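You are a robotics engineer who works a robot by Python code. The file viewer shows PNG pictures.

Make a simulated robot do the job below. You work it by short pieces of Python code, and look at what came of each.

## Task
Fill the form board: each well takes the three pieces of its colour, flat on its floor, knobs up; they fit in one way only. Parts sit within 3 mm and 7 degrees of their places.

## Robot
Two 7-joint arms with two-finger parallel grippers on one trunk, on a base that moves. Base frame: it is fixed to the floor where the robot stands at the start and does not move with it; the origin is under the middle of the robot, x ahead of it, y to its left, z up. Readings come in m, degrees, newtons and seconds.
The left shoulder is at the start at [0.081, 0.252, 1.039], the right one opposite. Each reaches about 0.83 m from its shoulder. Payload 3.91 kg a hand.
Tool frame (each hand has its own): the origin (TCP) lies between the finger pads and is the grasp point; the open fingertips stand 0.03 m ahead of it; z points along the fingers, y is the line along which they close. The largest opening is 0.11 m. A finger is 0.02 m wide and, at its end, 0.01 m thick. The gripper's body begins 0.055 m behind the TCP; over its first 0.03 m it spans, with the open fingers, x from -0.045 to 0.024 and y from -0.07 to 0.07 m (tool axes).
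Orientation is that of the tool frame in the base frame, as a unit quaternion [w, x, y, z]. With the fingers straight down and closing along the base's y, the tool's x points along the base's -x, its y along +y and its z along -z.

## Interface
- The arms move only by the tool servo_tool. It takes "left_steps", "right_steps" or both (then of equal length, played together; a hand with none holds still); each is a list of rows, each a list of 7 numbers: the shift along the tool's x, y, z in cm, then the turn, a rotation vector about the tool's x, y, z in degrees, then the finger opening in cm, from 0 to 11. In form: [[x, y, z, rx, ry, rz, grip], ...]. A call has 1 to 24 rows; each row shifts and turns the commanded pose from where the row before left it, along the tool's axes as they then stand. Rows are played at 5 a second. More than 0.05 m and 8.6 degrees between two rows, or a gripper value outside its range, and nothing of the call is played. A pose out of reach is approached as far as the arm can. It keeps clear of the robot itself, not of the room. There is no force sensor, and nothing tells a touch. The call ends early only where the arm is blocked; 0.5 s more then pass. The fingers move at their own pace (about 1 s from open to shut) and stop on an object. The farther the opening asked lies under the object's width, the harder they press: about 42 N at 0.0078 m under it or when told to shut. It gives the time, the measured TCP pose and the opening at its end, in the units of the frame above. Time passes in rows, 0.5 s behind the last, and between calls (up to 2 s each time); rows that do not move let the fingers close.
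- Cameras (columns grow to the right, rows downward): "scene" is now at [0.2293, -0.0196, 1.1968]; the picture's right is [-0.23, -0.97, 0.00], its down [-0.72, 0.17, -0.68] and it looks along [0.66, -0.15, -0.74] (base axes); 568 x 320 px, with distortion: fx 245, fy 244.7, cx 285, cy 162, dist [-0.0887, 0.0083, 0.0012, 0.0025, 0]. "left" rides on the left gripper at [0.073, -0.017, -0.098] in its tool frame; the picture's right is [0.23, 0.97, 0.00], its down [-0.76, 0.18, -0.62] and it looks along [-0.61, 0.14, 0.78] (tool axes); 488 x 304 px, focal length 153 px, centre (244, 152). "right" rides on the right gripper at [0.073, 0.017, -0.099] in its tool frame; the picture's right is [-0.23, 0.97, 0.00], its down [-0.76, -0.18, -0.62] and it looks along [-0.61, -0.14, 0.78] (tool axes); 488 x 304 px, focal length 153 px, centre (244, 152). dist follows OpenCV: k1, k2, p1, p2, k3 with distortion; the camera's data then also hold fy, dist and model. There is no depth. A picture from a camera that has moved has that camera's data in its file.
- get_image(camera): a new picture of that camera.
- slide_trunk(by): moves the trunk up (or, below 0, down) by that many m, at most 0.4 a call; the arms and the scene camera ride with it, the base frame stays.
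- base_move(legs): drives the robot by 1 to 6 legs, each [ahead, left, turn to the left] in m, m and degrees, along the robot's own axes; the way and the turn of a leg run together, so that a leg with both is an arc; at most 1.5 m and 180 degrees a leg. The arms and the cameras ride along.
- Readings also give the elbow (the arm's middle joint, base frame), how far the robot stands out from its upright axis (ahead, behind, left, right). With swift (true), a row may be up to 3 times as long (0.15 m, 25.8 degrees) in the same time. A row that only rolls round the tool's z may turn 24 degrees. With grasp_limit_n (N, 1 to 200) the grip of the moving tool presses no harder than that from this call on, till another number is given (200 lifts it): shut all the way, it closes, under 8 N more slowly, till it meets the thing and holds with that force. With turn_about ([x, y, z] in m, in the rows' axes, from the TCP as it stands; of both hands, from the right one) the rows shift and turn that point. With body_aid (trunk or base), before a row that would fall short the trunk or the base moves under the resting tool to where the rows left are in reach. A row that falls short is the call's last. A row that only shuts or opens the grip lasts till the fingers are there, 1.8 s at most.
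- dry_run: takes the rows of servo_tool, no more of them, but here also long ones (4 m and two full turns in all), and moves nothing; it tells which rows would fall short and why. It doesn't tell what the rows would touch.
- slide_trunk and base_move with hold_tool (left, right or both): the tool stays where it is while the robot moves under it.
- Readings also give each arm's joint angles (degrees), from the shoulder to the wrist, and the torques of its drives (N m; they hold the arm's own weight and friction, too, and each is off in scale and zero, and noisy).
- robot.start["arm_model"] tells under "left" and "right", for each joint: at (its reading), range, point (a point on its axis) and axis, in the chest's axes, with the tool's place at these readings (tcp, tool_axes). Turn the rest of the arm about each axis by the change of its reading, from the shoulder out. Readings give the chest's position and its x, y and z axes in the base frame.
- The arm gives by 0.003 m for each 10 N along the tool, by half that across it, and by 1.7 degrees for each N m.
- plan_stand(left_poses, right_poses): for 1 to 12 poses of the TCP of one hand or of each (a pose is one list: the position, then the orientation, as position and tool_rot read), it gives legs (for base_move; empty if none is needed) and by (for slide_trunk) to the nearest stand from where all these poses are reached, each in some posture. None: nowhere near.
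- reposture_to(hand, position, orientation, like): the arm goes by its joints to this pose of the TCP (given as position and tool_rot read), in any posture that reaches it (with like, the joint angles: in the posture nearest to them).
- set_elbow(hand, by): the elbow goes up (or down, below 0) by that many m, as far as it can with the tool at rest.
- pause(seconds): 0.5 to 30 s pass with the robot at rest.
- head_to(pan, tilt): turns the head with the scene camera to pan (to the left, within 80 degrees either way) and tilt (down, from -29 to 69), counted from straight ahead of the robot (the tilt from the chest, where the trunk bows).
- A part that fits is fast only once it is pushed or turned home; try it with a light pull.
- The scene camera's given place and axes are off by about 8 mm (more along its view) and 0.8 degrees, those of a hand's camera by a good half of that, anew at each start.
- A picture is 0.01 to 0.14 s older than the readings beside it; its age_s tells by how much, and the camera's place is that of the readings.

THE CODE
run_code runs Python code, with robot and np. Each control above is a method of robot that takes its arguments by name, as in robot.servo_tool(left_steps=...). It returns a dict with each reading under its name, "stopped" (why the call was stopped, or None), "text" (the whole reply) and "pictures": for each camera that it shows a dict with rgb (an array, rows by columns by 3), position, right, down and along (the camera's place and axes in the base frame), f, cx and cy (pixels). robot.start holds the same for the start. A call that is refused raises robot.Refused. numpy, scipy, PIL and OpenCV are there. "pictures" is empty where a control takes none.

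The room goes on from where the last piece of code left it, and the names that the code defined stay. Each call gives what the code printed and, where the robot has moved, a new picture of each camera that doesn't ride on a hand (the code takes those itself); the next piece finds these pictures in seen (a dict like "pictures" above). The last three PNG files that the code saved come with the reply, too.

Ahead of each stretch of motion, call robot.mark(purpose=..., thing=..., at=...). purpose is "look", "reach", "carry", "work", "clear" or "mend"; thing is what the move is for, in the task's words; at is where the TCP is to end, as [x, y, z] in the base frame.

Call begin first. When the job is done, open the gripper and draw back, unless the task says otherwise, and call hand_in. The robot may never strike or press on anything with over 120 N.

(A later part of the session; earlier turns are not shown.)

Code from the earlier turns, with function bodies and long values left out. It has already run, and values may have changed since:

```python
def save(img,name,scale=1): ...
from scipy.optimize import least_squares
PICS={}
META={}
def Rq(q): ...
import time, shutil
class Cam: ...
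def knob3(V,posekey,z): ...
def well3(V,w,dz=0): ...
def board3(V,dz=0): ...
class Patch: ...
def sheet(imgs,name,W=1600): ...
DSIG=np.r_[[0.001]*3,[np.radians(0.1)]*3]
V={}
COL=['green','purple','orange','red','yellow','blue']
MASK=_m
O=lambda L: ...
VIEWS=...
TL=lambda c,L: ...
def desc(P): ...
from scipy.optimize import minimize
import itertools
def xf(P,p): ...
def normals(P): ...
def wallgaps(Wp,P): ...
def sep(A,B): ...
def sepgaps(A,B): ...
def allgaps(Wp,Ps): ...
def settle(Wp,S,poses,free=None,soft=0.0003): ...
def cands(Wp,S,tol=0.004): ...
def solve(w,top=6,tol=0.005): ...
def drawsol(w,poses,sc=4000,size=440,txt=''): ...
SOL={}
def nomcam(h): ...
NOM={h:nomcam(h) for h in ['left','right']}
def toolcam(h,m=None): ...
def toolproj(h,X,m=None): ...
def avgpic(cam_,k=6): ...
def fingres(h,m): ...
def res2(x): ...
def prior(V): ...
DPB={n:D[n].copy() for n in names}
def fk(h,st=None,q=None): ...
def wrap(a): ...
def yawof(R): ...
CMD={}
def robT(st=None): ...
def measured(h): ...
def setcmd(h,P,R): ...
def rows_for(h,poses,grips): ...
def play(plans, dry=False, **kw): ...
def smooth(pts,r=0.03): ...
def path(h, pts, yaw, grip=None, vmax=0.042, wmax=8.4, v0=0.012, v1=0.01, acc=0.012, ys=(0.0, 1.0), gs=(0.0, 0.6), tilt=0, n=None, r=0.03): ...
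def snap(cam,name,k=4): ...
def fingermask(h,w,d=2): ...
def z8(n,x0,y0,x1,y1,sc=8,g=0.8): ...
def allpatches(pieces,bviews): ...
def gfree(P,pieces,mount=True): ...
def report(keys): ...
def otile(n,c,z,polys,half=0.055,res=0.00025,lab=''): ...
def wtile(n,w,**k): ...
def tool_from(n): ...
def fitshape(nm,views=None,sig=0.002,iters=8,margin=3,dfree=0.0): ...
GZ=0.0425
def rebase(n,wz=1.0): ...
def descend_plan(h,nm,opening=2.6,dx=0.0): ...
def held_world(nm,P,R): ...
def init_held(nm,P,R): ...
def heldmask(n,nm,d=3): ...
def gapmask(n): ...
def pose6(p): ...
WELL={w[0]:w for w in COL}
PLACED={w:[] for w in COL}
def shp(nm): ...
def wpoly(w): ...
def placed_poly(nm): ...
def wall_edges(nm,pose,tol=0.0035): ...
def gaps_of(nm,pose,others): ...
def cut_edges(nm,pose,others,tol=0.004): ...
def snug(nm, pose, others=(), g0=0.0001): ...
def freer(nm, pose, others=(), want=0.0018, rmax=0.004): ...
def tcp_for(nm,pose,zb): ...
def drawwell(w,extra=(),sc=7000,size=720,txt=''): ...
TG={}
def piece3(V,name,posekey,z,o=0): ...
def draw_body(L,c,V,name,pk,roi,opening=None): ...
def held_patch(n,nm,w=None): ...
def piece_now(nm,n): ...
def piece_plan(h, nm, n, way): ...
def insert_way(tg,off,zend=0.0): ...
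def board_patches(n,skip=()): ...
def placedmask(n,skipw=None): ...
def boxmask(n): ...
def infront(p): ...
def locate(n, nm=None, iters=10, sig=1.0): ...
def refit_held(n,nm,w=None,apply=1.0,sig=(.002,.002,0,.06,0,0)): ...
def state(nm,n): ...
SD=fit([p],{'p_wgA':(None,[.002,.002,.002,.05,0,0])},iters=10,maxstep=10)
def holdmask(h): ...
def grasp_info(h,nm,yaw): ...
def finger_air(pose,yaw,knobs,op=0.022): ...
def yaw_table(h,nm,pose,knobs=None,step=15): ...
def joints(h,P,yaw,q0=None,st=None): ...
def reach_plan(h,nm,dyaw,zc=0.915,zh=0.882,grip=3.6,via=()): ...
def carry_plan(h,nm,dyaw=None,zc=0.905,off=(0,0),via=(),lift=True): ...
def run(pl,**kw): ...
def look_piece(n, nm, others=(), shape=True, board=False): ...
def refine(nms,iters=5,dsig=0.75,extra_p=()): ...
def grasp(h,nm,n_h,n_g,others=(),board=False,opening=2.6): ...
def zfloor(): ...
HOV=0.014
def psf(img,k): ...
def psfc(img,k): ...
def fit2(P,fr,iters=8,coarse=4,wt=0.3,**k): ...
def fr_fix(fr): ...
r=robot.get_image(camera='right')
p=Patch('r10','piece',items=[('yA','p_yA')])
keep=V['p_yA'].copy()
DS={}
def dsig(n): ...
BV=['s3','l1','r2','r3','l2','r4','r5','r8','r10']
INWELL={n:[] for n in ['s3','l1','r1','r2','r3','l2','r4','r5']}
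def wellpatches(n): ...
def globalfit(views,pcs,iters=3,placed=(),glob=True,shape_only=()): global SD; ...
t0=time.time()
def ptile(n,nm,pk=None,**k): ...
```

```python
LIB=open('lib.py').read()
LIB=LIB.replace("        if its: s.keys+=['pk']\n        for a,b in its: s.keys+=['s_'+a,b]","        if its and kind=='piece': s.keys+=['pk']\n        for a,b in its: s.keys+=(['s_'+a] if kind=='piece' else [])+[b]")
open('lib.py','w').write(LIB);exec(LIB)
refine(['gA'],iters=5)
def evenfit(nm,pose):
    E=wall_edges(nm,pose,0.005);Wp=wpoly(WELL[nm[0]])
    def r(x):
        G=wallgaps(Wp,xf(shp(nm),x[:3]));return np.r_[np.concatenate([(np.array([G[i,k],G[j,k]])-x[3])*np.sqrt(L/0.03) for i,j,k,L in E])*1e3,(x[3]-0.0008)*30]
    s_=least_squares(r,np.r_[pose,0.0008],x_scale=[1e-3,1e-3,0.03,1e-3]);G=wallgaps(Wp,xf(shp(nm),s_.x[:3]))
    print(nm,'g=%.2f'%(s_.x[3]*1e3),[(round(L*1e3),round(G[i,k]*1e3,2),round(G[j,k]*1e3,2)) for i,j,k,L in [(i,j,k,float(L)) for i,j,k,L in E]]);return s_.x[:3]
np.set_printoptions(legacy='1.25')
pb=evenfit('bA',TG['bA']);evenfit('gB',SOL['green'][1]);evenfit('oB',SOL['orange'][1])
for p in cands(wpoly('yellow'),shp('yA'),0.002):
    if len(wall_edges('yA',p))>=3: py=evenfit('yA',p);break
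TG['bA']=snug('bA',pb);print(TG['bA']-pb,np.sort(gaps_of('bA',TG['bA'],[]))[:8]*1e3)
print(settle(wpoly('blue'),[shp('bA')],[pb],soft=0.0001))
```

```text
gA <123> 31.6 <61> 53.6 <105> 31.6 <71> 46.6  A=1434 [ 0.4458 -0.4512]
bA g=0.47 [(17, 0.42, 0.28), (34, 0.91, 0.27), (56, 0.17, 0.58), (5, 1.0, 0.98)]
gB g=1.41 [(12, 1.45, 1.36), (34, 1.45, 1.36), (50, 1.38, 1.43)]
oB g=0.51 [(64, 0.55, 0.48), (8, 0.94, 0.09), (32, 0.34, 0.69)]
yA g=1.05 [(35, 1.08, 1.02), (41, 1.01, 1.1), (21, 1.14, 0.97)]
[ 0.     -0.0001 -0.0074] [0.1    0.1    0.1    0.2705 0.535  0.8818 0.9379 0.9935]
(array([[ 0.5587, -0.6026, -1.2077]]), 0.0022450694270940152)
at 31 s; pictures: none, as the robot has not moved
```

```python
LIB10=r'''
def freer3(nm,pose,others=(),want=0.0016,cost=0.06,lim=(5,5,6)):
    sc=np.array([1e-3,1e-3,0.03])
    def f(x):
        g=gaps_of(nm,pose+x*sc,others);m=g.min();sm=m-0.00008*np.log(np.exp(-(g-m)/0.00008).sum())
        return -min(sm,want)*1e3+cost*np.sqrt(x@x+0.01)
    best=None
    for x0 in ([0,0,0],[1,1,1],[-1,1,-1],[1,-1,-1],[-1,-1,1],[2,2,-2],[-2,-2,-2]):
        r=minimize(f,np.array(x0,float),method='Nelder-Mead',bounds=[(-l,l) for l in lim],options=dict(xatol=0.02,fatol=0.002,initial_simplex=np.r_[[x0],x0+np.eye(3)]))
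        if best is None or r.fun<best.fun: best=r
    d=best.x*sc;print(nm,'entry offset',(d[:2]*1e3).round(2),np.degrees(d[2]).round(1),'air along the way',[round(gaps_of(nm,pose+d*t,others).min()*1e3,2) for t in(1,0.6,0.3,0)])
    return d
def insert_way(tg,o,zend=-0.0005):
    if np.linalg.norm(o*[1,1,0.03])<3e-4: return [(tg,0.0125),(tg,0.0095),(tg,0.0065),(tg,0.0035),(tg,0.001),(tg,zend)]
    return [(tg+o,0.0105),(tg+o,0.0065),(tg+o,0.003),(tg+o*0.6,0.0012),(tg+o*0.2,0.0004),(tg,zend)]
def carry_plan(h,nm,dyaw=None,zc=0.905,off=(0,0,0),via=(),lift=True):
    Ph,yh=tcp_for(nm,TG[nm]+off,zfloor()+HOV);P0=CMD[h][0];dy=wrap(yh-yawof(CMD[h][1]))
    if dyaw is not None: dy=dyaw+wrap(dy-dyaw)
    pts=([np.r_[P0[:2],zc]] if lift else [])+list(via)+[np.r_[Ph[:2],max(zc,0.915)],Ph]
    return path(h,pts,dy,ys=(0.02 if lift else 0,0.028),r=0.022)
'''
open('lib10.py','w').write(LIB10);exec(LIB10)
ZF=0.0113
P_,R_=tool_from('r9')
fit2([p for p in [Patch('r9','piece',items=[('yA','p_yA')]),Patch('r9','board',mask=heldmask('r9','bA',5))]],{'d_r9':(DPB['r9'],dsig('r9'))},coarse=0)
P_,R_=tool_from('r9');V['p_hbA'][2]=V['zt'][0]+GZ-P_[2];refit_held('r9','bA');refit_held('r10','bA','blue',apply=0.4)
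off=freer3('bA',TG['bA'],cost=0.05,lim=(6,6,7));state('bA','r10')
save(drawwell('blue',[('bA',TG['bA'],(255,0,0)),('bA',TG['bA']+off,(0,160,0))]),'v.png')
```

```text
held [ -0.33   0.01   0.01 -44.82   0.     0.  ] -> [ -0.33  -0.01   0.01 -44.7    0.     0.  ] sd [0.1  0.09 0.   0.15 0.   0.  ] rms 2.7
held [ -0.33  -0.01   0.01 -44.7    0.     0.  ] -> [ -0.38  -0.12   0.01 -44.8    0.     0.  ] sd [0.09 0.07 0.   0.13 0.   0.  ] rms 5.3
bA entry offset [0.45 0.93] 1.1 air along the way [0.53, 0.37, 0.23, 0.1]
bA from target mm [-0.09  1.6 ] deg 0.3 above floor 12.99 tilt [ 0.06 -0.1 ] gaps [-0.3  -0.13  0.95  0.98  1.5 ] tcp-cmd [-0.13  1.53 -1.65]
at 31 s; pictures: v.png
```

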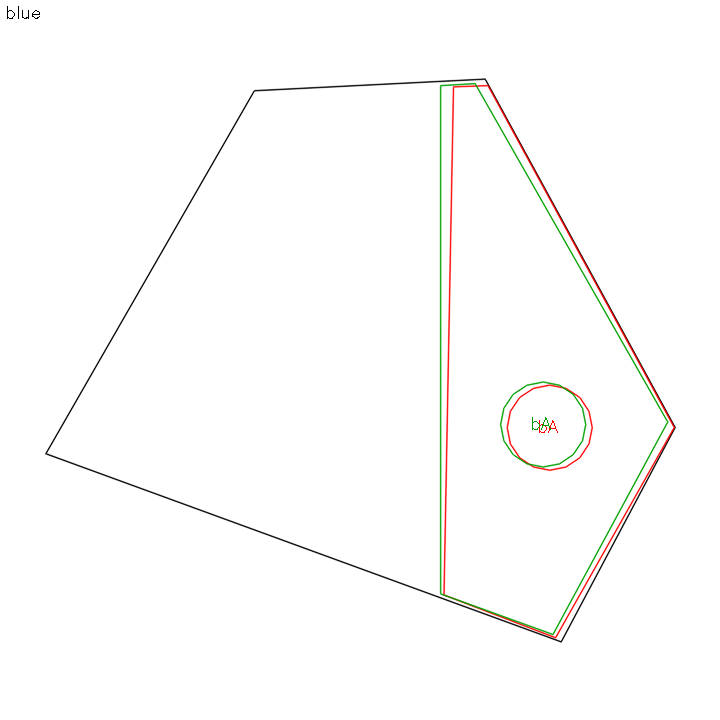

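```python
def insert(h,nm,n_h,n_i,off,way=None):
    pl={h:piece_plan(h,nm,n_h,way or insert_way(TG[nm],off))};play(pl)
    snap(h,n_i);INWELL[n_i]=sum(PLACED.values(),[])
    # start from the last look plus the commanded step
    P_=tool_from(n_h)[0]+CMD[h][0]-META[n_h]['cmd'][h][0];V['d_'+n_i][:3]+=P_-tool_from(n_i)[0];DPB[n_i][:3]=V['d_'+n_i][:3]
    P=locate(n_i,nm);im=refit_held(n_i,nm,WELL[nm[0]],apply=0);r=state(nm,n_i)
    sheet([im,z8(n_i,160,60,320,170,8)],'v.png',W=1700);return r
p_,z_=insert('right','bA','r10','r11',off)
```

```text
right at [ 0.5531 -0.6134  0.8545] err mm [-0.7  0.4  0.8] deg [ 0.21 -0.1   0.22] w 0.0107 q [122.  51. -89. 105.  90. -90.  81.]
r11 d [-0.12  0.43  1.37 -0.05 -0.02  0.08] sd [0.06 0.13 0.07 0.04 0.02 0.02] rms ['g5.3', 'p4.1', 'o3.3', 'y4.6', 'b4.9', 'b5.2']
held [ -0.35  -0.05   0.01 -44.74   0.     0.  ] -> [ -0.25  -0.18   0.01 -44.6    0.     0.  ] sd [0.06 0.07 0.   0.1  0.   0.  ] rms 4.6
bA from target mm [0.16 0.42] deg 0.08 above floor 0.93 tilt [-0.15 -0.14] gaps [0.29 0.38 0.46 0.53 0.56] tcp-cmd [-0.12  1.92 -0.22]
at 32 s; pictures: scene, v.png
```

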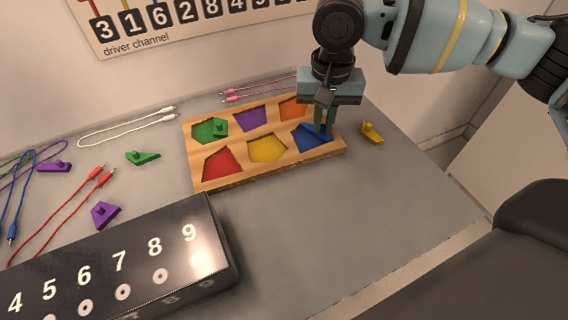

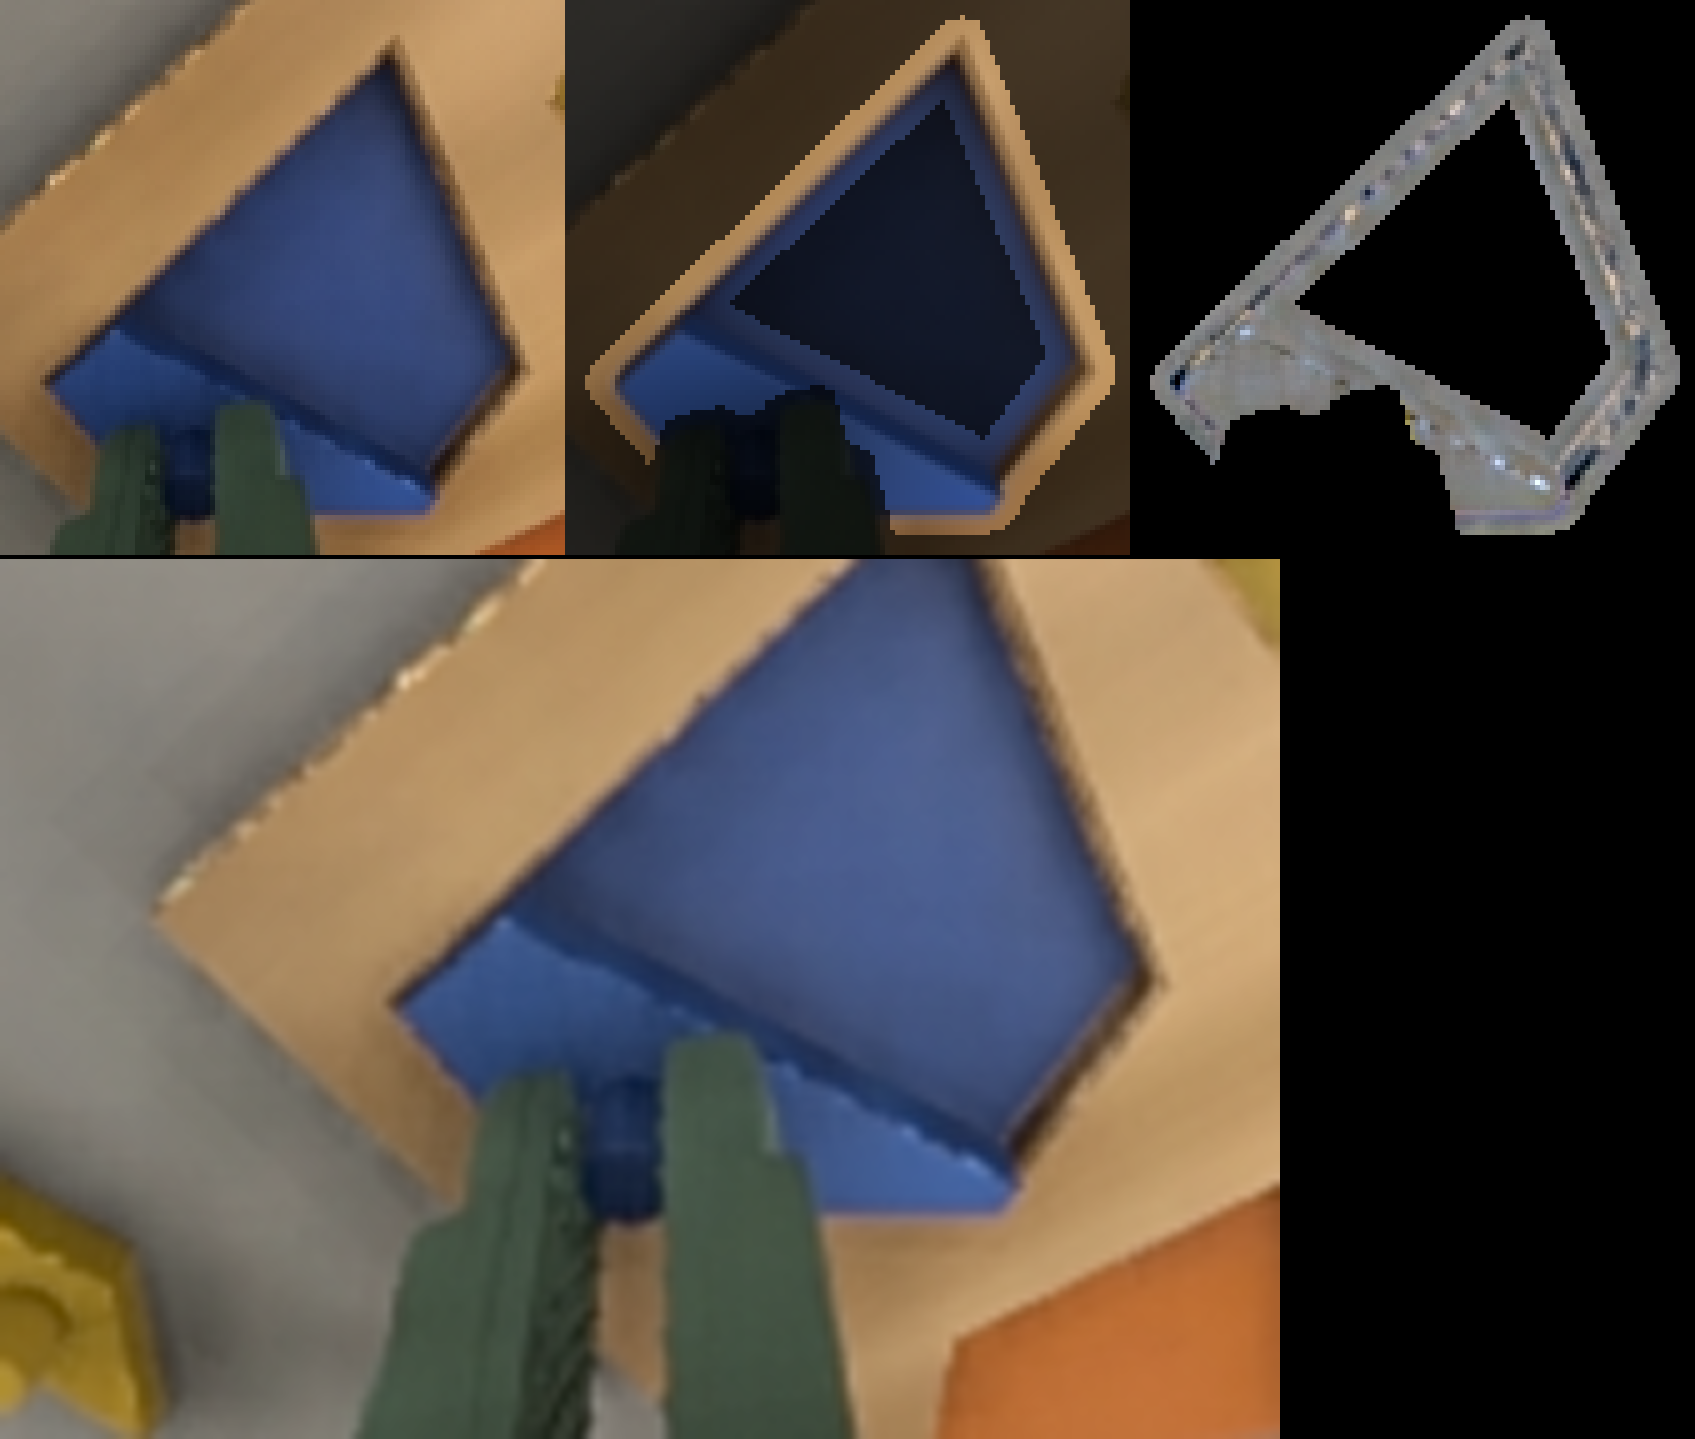

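```python
LIB11=r'''
def release(h,nm,n_i,n_r,push=None,op=2.2):
    p,z,_=piece_now(nm,n_i);ps=[]
    if push is not None: ps=piece_plan(h,nm,n_i,[(p+push,z)])[0]*2
    else: ps=[]
    last=ps[-1] if ps else tuple(CMD[h])
    play({h:(ps+[last],[0.0]*len(ps)+[op])})
    snap(h,n_r);w=WELL[nm[0]]
    P_=tool_from(n_i)[0]+CMD[h][0]-META[n_i]['cmd'][h][0];V['d_'+n_r][:3]+=P_-tool_from(n_r)[0];DPB[n_r][:3]=V['d_'+n_r][:3]
    V['p_w'+nm]=np.array([p[0],p[1],ZF,p[2],0,0]);PLACED[w].append(nm);INWELL[n_r]=sum(PLACED.values(),[])
    P=locate(n_r,coarse=0);q=[a for a in P if a.w==w][0];old=V['p_w'+nm].copy()
    fit2([q],{'p_w'+nm:(None,[.0006,.0006,0,.015,0,0])},coarse=0)
    pw=V['p_w'+nm];print('let go: moved',pose6(pw-old),'from target',((pw[:2]-TG[nm][:2])*1e3).round(2),round(wrap(np.degrees(pw[3]-TG[nm][2])),2),'gaps',(np.sort(gaps_of(nm,pw[[0,1,3]],PLACED[w][:-1]))[:6]*1e3).round(2),'tcp moved',((tool_from(n_r)[0]-tool_from(n_i)[0])*1e3).round(2))
    sheet([q.view(5),z8(n_r,160,60,320,170,8)],'v.png',W=1700)
'''
open('lib11.py','w').write(LIB11);exec(LIB11)
ZF=0.0118
robot.mark(purpose="clear",thing="blue piece",at=[float(TG['bA'][0]),float(TG['bA'][1]),0.91])
release('right','bA','r11','r12',push=np.array([-0.0003,-0.0010,0]))
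```

```text
right at [ 0.5538 -0.6148  0.8536] err mm [ 0.3  0.  -0.1] deg [ 0.21 -0.1   0.37] w 0.0219 q [122.  51. -89. 104.  90. -90.  81.]
r12 d [ 0.48 -0.55 -0.44 -0.01 -0.07  0.06] sd [0.05 0.13 0.06 0.04 0.02 0.02] rms ['g5.2', 'p4.2', 'o3.6', 'y4.6', 'b5.8', 'b5.1']
let go: moved [-0.06 -0.71  0.    0.99  0.    0.  ] from target [ 0.11 -0.29] 1.07 gaps [-0.36  0.05  0.3   0.63  0.68  0.68] tcp moved [ 0.37 -1.53 -0.39]
at 33 s; pictures: scene, v.png
```

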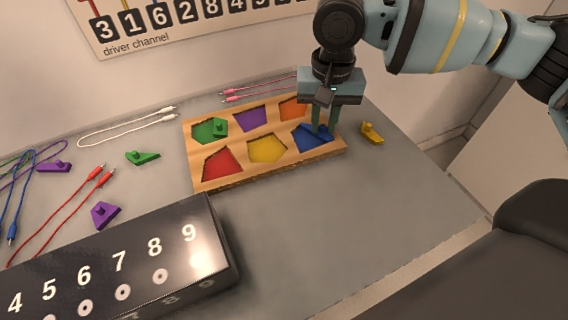

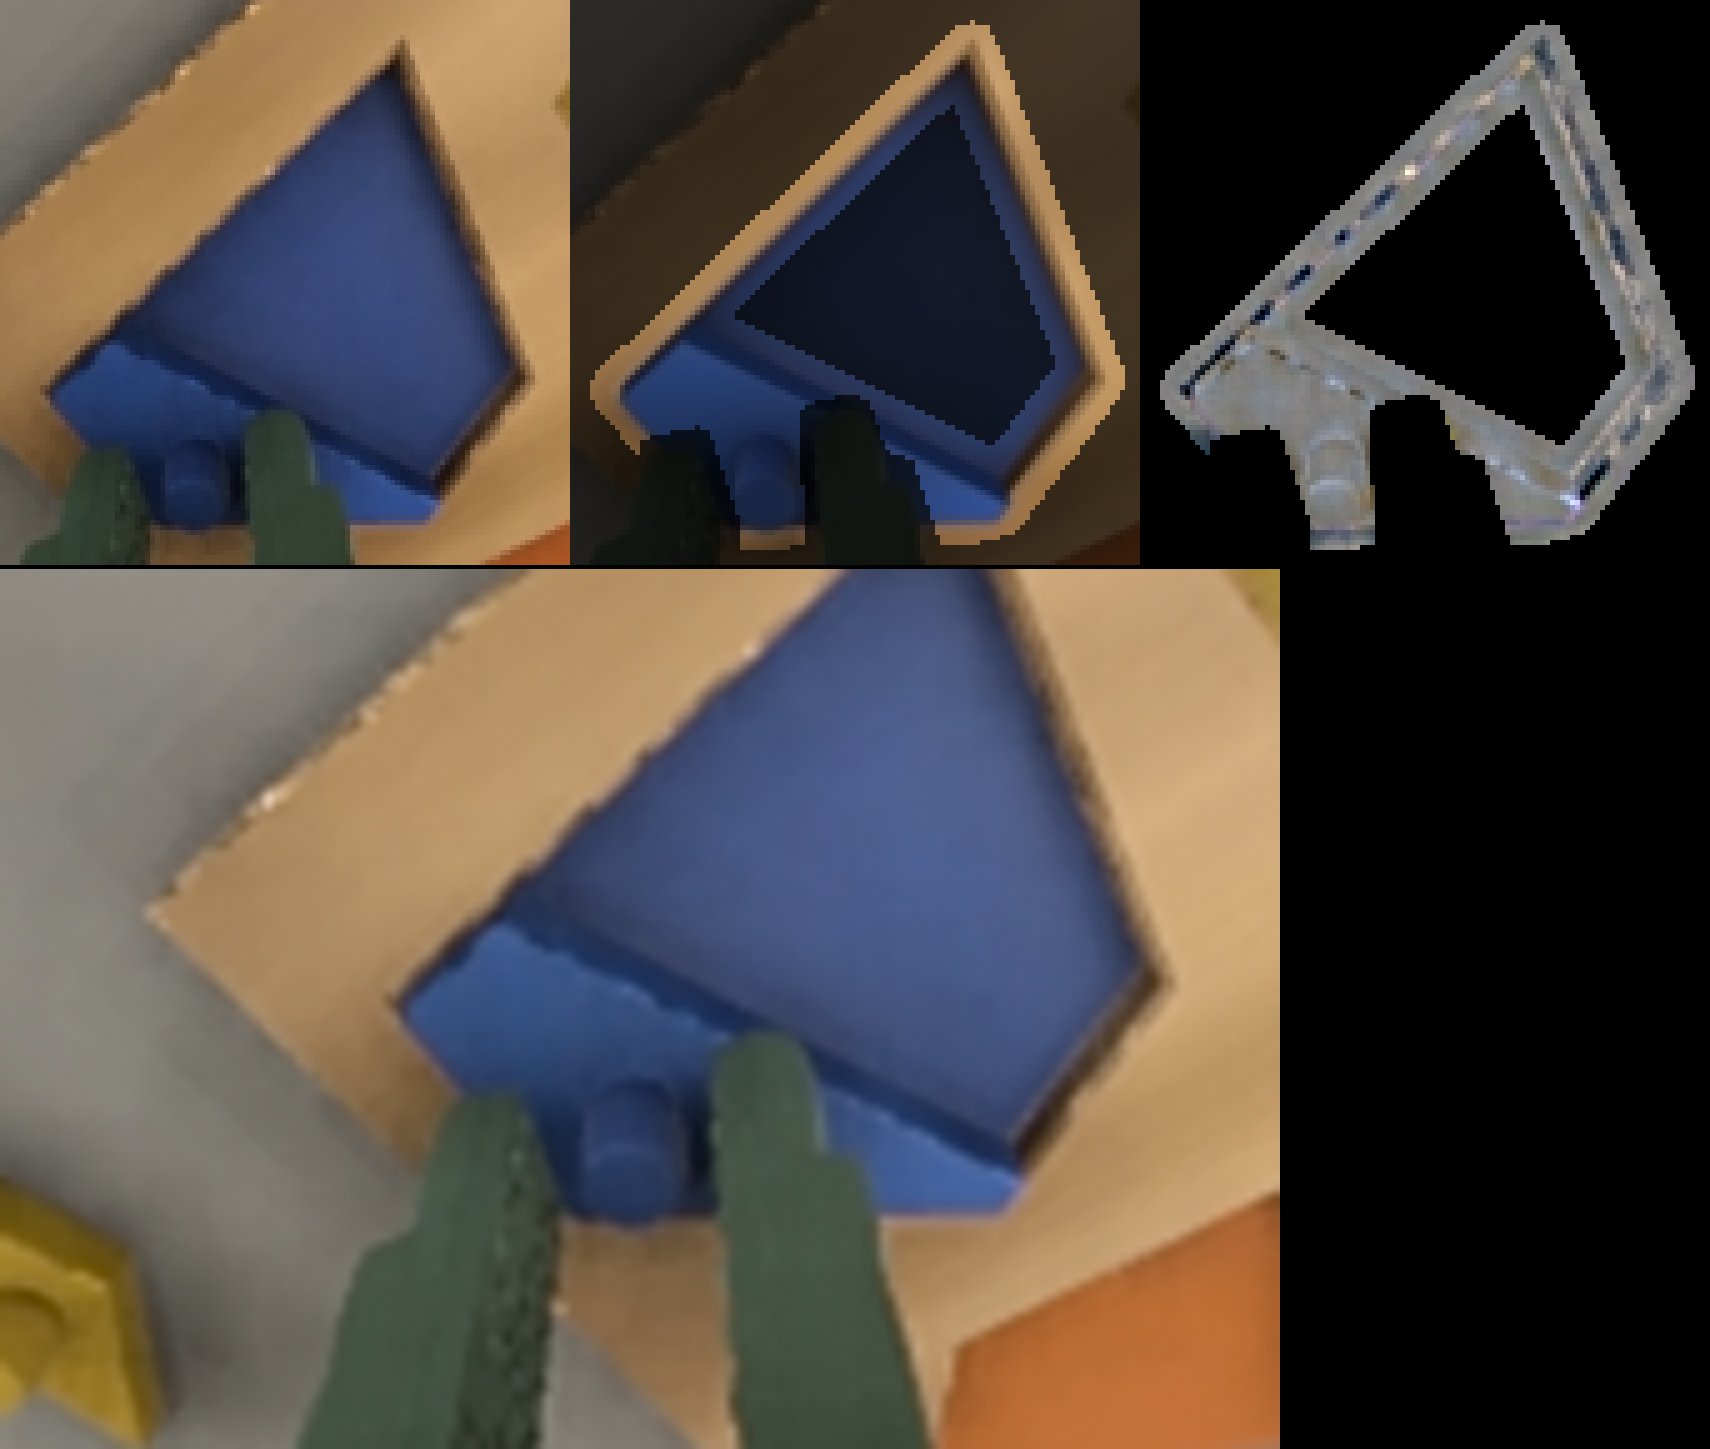

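```python
def solve_with(w,fixed,tol=0.006,top=4):
    Wp=wpoly(w);S=[shp(w[0]+k) for k in 'ABC'];Cs=[[fixed[w[0]+k]] if w[0]+k in fixed else cands(Wp,s,tol) for k,s in zip('ABC',S)];out=[]
    for ps in itertools.product(*Cs):
        Ps=[xf(s,p) for s,p in zip(S,ps)];out.append((sum(min(0,sep(a,b)) for a,b in itertools.combinations(Ps,2))+sum(min(0,wallgaps(Wp,a).min()) for a in Ps),np.array(ps)))
    out.sort(key=lambda t:-t[0]);free=[i for i,k in enumerate('ABC') if w[0]+k not in fixed]
    rs=[settle(Wp,S,o[1],free=free) for o in out[:top]];rs.sort(key=lambda r:-r[1]);return rs
rs=solve_with('yellow',{'yA':py},top=6);print([round(r[1]*1e3,2) for r in rs]);SOL['yellow']=rs[0][0]
for nm in ['yA','yB','yC']: print(nm,desc(V['s_'+nm]))
sheet([drawsol('yellow',r[0],txt='%.2f'%(r[1]*1e3)) for r in rs[:3]],'v.png')
TG['yA']=snug('yA',py);yaw_table('right','yA',TG['yA'])
print(joints('right',np.r_[V['p_yA'][:2],0.8425],-30),joints('right',np.r_[TG['yA'][:2],0.853],0))
```

```text
[-2.46, -2.46, -2.46, -2.46, -2.46, -2.46]
yA <48> 35.3 <124> 41.0 <111> 20.8 <77> 68.9  A=1299
yB <98> 49.4 <100> 14.1 <103> 61.7 <60> 37.9  A=1352
yC <108> 33.8 <94> 45.4 <79> 49.7 <80> 40.9  A=1768
yA turn 109.4 now -49.1
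-180:1.81/94  -165:1.42/91  -150:1.34/90  -135:0.83/90  -120:0.58/92  -105:0.49/90  -90:0.73/90  -75:0.90/92  -60:1.02/96  -45:1.19/99  -30:1.21/99  -15:1.23/98  0:1.22/94  15:1.04/91  30:0.98/90  45:0.50/90  60:0.45/92  75:0.42/90  90:0.43/90  105:0.44/92  120:0.50/96  135:0.60/99  150:2.10/99  165:1.97/98
(array([121.,  66., -89., 109.,  89., -89.,  51.]), 0.0002) (array([122.,  35., -89., 105.,  89., -91.,  48.]), 0.0001)
at 33 s; pictures: v.png
```

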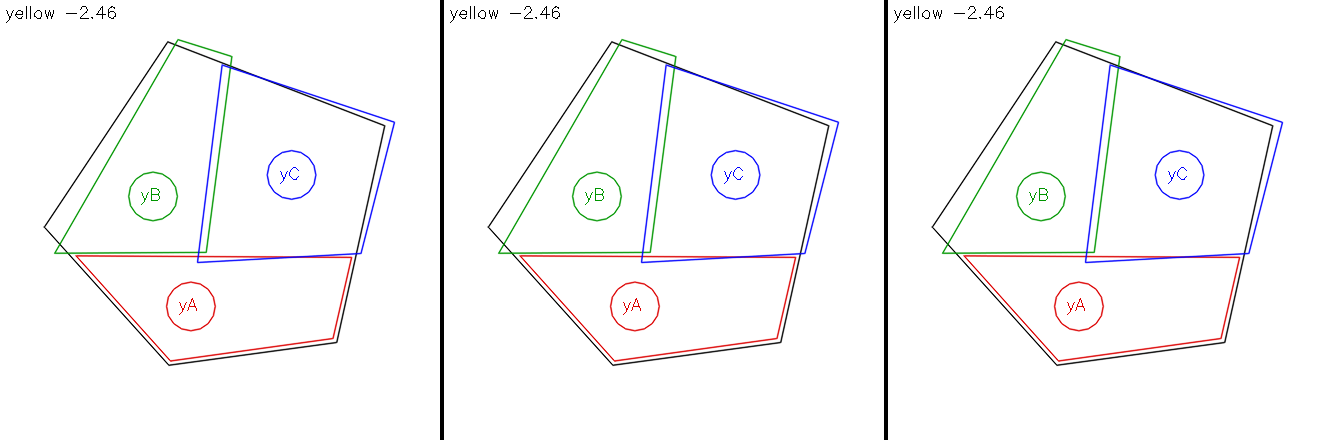

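```python
rebase('r12',wz=0.7)
robot.mark(purpose="reach",thing="yellow piece",at=[float(v) for v in np.r_[V['p_yA'][:2],0.8415]])
run({'right':reach_plan('right','yA',-108-yawof(CMD['right'][1]),zc=0.905)})
snap('right','r13');INWELL['r13']=sum(PLACED.values(),[]);save(PICS['r13']['rgb'],'b.png',3)
P=look_piece('r13','yA',board=True);sheet([p.view(5) for p in P if p.ok],'v.png')
```

```text
rebase right [ 0.55  1.4  -0.61] rot [ 0.21 -0.16  0.47]
9 rows
right at [ 0.4891 -0.6932  0.884 ] err mm [-2.  -1.6  2. ] deg [ 0.13 -0.19 -0.55] w 0.0359 q [124.  66. -86. 108.  92. -95. 130.]
r13 d [ 1.11  1.27 -0.83  0.   -0.02  0.05] rms [3.8, 9.4]
at 35 s; pictures: scene, b.png, v.png
```

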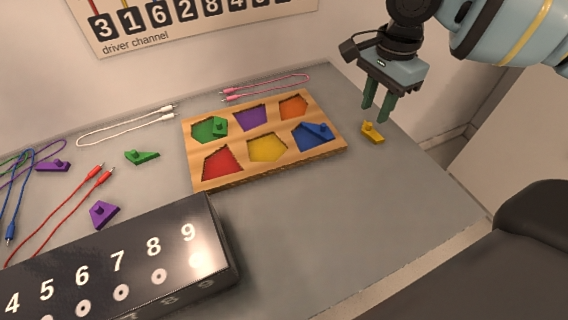

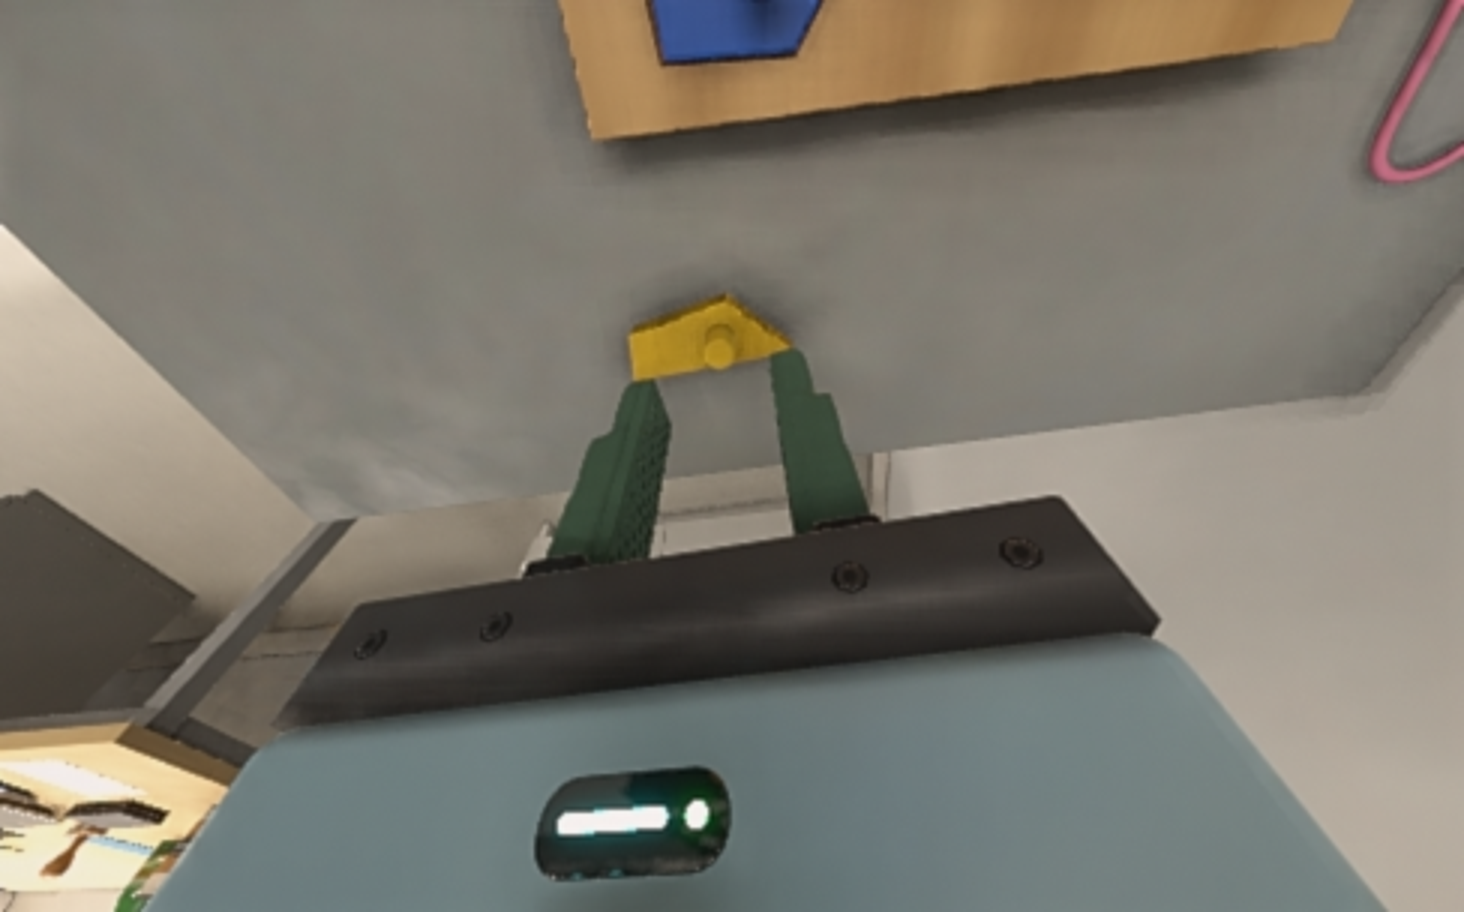

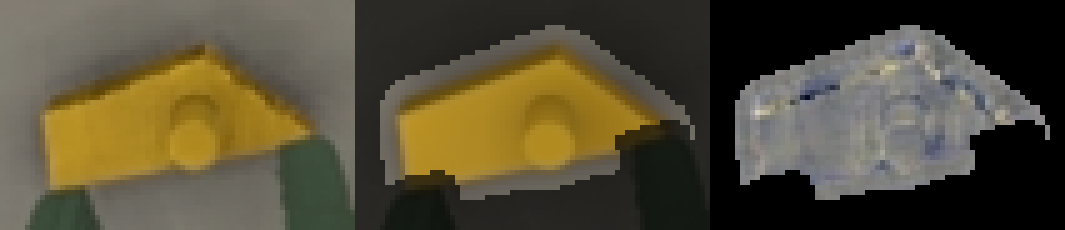

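```python
LIB=open('lib.py').read()
LIB=LIB.replace("    def dict(s,n):","""    def poly(s,X):
        z=(X-s.pos)@s.R[:,2]-0.015
        if z.min()>0: return s(X)
        out=[]
        for i in range(len(X)):
            j=(i+1)%len(X)
            if z[i]>0: out.append(X[i])
            if z[i]*z[j]<0: out.append(X[i]+(X[j]-X[i])*z[i]/(z[i]-z[j]))
        return s(np.array(out)) if len(out)>2 else np.full((3,2),-1e4)
    def dict(s,n):""")
LIB=LIB.replace("    a=c(A);b=c(B);out={}","    a=c(A);b=c(B);out={};near=min(((A-c.pos)@c.R[:,2]).min(),((B-c.pos)@c.R[:,2]).min())<0.015")
LIB=LIB.replace("out[i]=polycov(np.array([a[i],a[j],b[j],b[i]]),roi)","out[i]=polycov(c.poly(np.array([A[i],A[j],B[j],B[i]])) if near else np.array([a[i],a[j],b[j],b[i]]),roi)")
LIB=LIB.replace("polycov(c(A),roi)","polycov(c.poly(A),roi)").replace("polycov(c(B),roi)","polycov(c.poly(B),roi)").replace("polycov(c(O),roi)","polycov(c.poly(O),roi)")
LIB=LIB.replace("        P=[c(q) for q in P+[f(a,b) for a,b in s.items]]","        P=[c.poly(q) for q in P]+[c(f(a,b)) for a,b in s.items]")
open('lib.py','w').write(LIB);exec(LIB)
def infront(p):
    c=Cam(p.n,V);z=lambda Q:((Q-c.pos)@c.R[:,2])
    if any(z(np.r_[piece3(V,a,b,0),knob3(V,b,0.026)]).min()<0.012 for a,b in p.items): return False
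    return p.kind=='piece' or z(well3(V,p.w) if p.kind=='well' else board3(V)).max()>0.03
V['d_r13']=DPB['r13'].copy();P=locate('r13')
q=Patch('r13','piece',items=[('yA','p_yA')]);keep=V['p_yA'].copy();fit2([q],{'p_yA':(None,[.003,.003,0,0.03,0,0])});print('yA against board',pose6(V['p_yA']-keep));V['p_yA']=keep
V['d_r13']=DPB['r13'].copy();look_piece('r13','yA',board=True)
sheet([p.view(4) for p in P if p.ok and p.w=='blue']+[z8('r13',205,0,285,35,16)],'v.png')
```

```text
r13 d [ 0.79  1.09 -0.83  0.1  -0.04  0.11] sd [0.19 0.18 0.24 0.06 0.05 0.02] rms ['b9.5', 'b4.0']
yA against board [-0.26  0.14  0.   -0.02  0.    0.  ]
r13 d [ 1.13  1.29 -0.81  0.02  0.04  0.1 ] rms [3.8, 9.3, 4.2]
at 35 s; pictures: v.png
```

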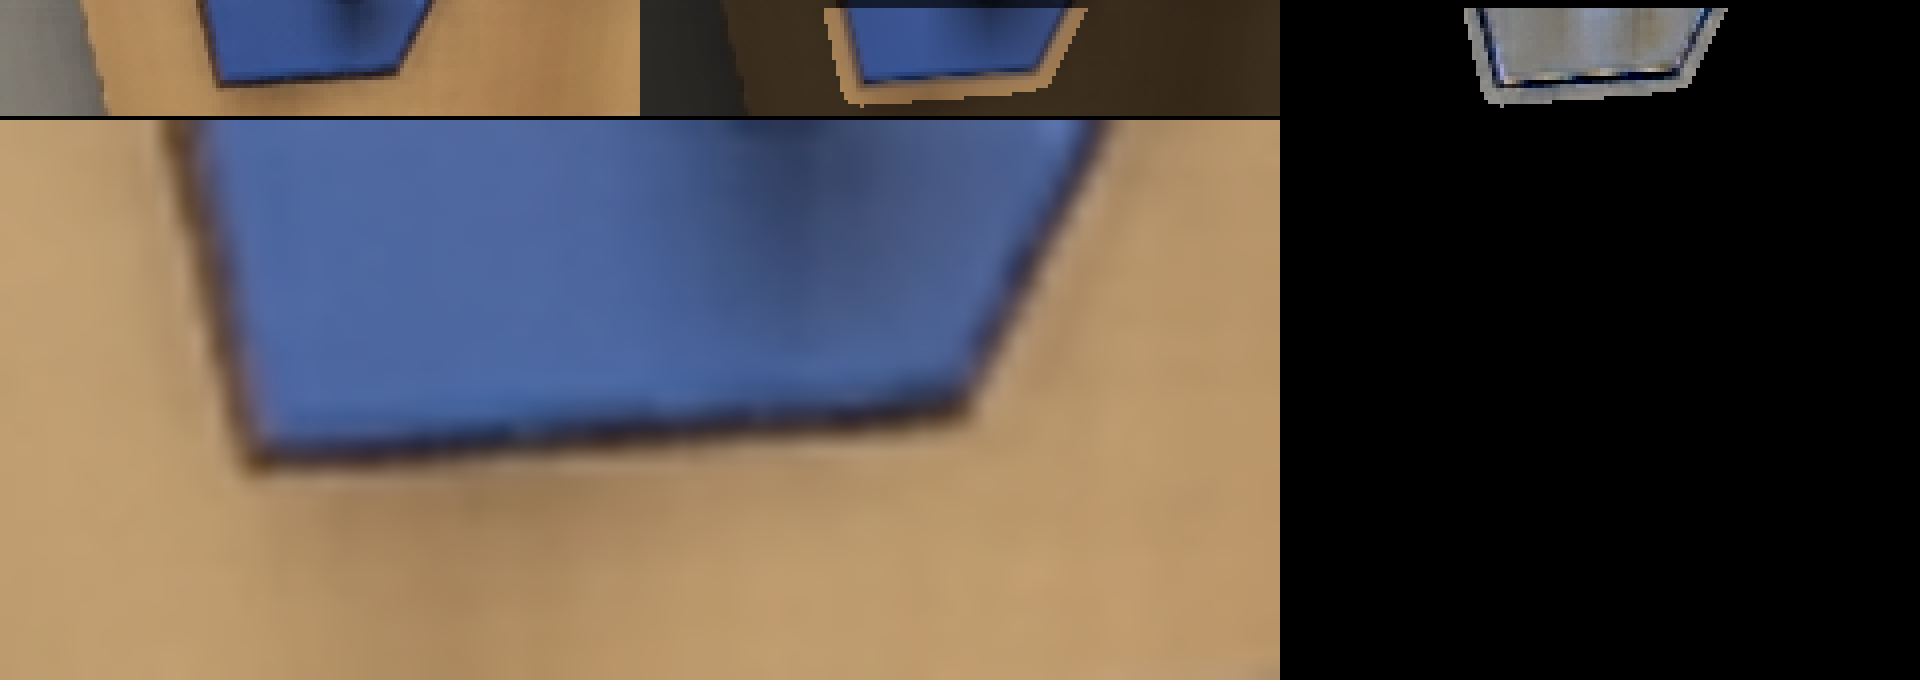

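```python
L9=open('lib9.py').read()
L9=L9.replace("""    # start from the hover picture's pose plus the commanded step
    Pp=tool_from(n_h)[0]+META[n_g]['cmd'][h][0]-CMD0[h] if False else None
""","""    INWELL[n_g]=sum(PLACED.values(),[]);P_=tool_from(n_h)[0]+CMD[h][0]-c0+[0,0,0.0005];V['d_'+n_g][:3]+=P_-tool_from(n_g)[0];DPB[n_g][:3]=V['d_'+n_g][:3]
""").replace("    rebase(n_h,wz=0.6)\n","    rebase(n_h,wz=0.8);c0=CMD[h][0].copy()\n").replace("    if not any(p.ok for p in P+B): V['p_h'+nm][2]*=0.5\n","")
open('lib9.py','w').write(L9);exec(L9)
P=refine(['yA'],iters=3)
im=grasp('right','yA','r13','r14',[],board=True)
sheet([im,z8('r14',170,60,320,170,6)],'v.png')
TG['yA']=snug('yA',TG['yA']);off=freer3('yA',TG['yA'])
```

```text
yA <48> 35.2 <124> 41.1 <111> 20.8 <77> 68.9  A=1298 [ 0.4911 -0.6916]
rebase right [0.39 0.28 0.67] rot [ 0.11 -0.17 -0.49]
right at [ 0.4891 -0.6917  0.8417] err mm [-2.  -0.1  0.4] deg [-0.03 -0.16  0.1 ] w 0.011 q [120.  66. -87. 109.  88. -90. 130.]
at grip: tcp-cmd [-1.08  0.92  1.76] seen [('well', 12.2), ('board', 4.8)]
held [  0.     0.    -1.76 108.43   0.     0.  ] -> [  1.44  -1.07  -1.76 109.05   0.     0.  ] sd [0.07 0.1  0.   0.19 0.   0.  ] rms 4.7
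held [  1.44  -1.07  -1.76 109.05   0.     0.  ] -> [  1.44  -1.07  -1.76 109.05   0.     0.  ] sd [0.07 0.1  0.   0.19 0.   0.  ] rms 4.7
yA entry offset [2.47 0.12] 0.3 air along the way [1.68, 1.06, 0.58, 0.1]
at 38 s; pictures: scene, v.png
```

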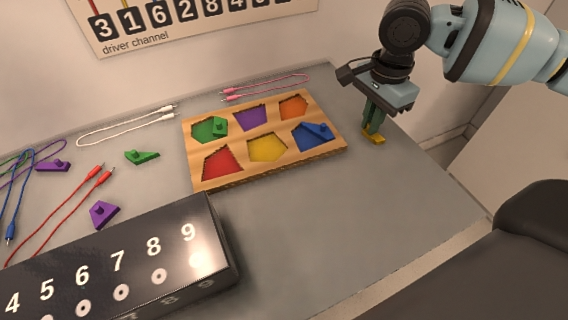

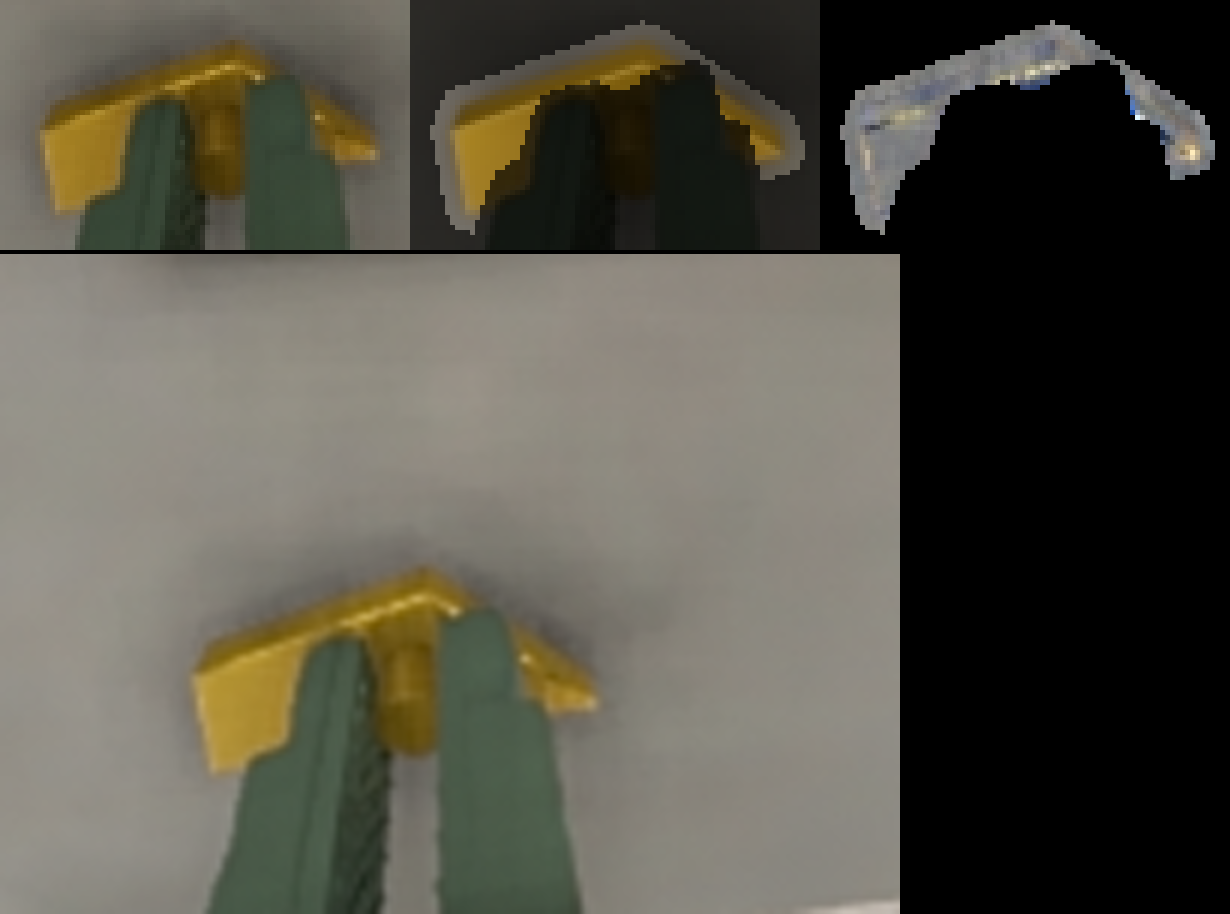

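```python
V['p_hyA'][2]=-0.0008
im=refit_held('r14','yA',sig=(.003,.003,0.003,.1,0,0));im=refit_held('r14','yA',sig=(.003,.003,0.003,.1,0,0))
zf=V['p_hyA'][2];V['p_hyA'][2]=0.5*zf+0.5*(-0.0007);refit_held('r14','yA')
robot.mark(purpose="carry",thing="yellow piece",at=[float(v) for v in tcp_for('yA',TG['yA'],zfloor())[0]])
def hover(h,nm,n,pl=None):
    if pl: run(pl)
    snap(h,n);INWELL[n]=sum(PLACED.values(),[])
    P_=CMD[h][0];d=P_-tool_from(n)[0];V['d_'+n][:3]+=0.6*d;DPB[n][:3]=V['d_'+n][:3]
    P=locate(n,nm,sig=1.3);im=refit_held(n,nm,WELL[nm[0]],apply=0);state(nm,n);sheet([im],'v.png');save(PICS[n]['rgb'],'b.png',3);return P
P=hover('right','yA','r15',{'right':carry_plan('right','yA',off=off)})
```

```text
held [  1.44  -1.07  -0.8  109.05   0.     0.  ] -> [  0.55  -0.42   0.13 109.06   0.     0.  ] sd [0.24 0.18 0.47 0.18 0.   0.  ] rms 4.5
held [  0.55  -0.42   0.13 109.06   0.     0.  ] -> [  0.52  -0.4    0.19 109.07   0.     0.  ] sd [0.24 0.18 0.47 0.18 0.   0.  ] rms 4.5
held [  0.52  -0.4   -0.26 109.07   0.     0.  ] -> [  0.72  -0.53  -0.26 109.     0.     0.  ] sd [0.07 0.1  0.   0.18 0.   0.  ] rms 4.5
16 rows
right at [ 0.5833 -0.4964  0.8675] err mm [-1.5 -0.4  0.2] deg [ 0.23  0.   -0.14] w 0.011 q [124.  35. -87. 105.  91. -93.  48.]
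r15 d [-1.62  0.71 -0.63  0.02  0.04  0.07] sd [0.11 0.18 0.1  0.04 0.04 0.02] rms ['o4.2', 'r4.8', 'y5.7', 'b3.2', 'b5.5']
held [  0.72  -0.53  -0.26 109.     0.     0.  ] -> [  0.39  -0.19  -0.26 108.67   0.     0.  ] sd [0.05 0.12 0.   0.18 0.   0.  ] rms 6.7
yA from target mm [0.19 0.89] deg 0.3 above floor 13.16 tilt [ 0.01 -0.23] gaps [-0.4  -0.38  0.37  0.59  1.93] tcp-cmd [-2.27  0.6  -0.83]
at 42 s; pictures: scene, v.png, b.png
```

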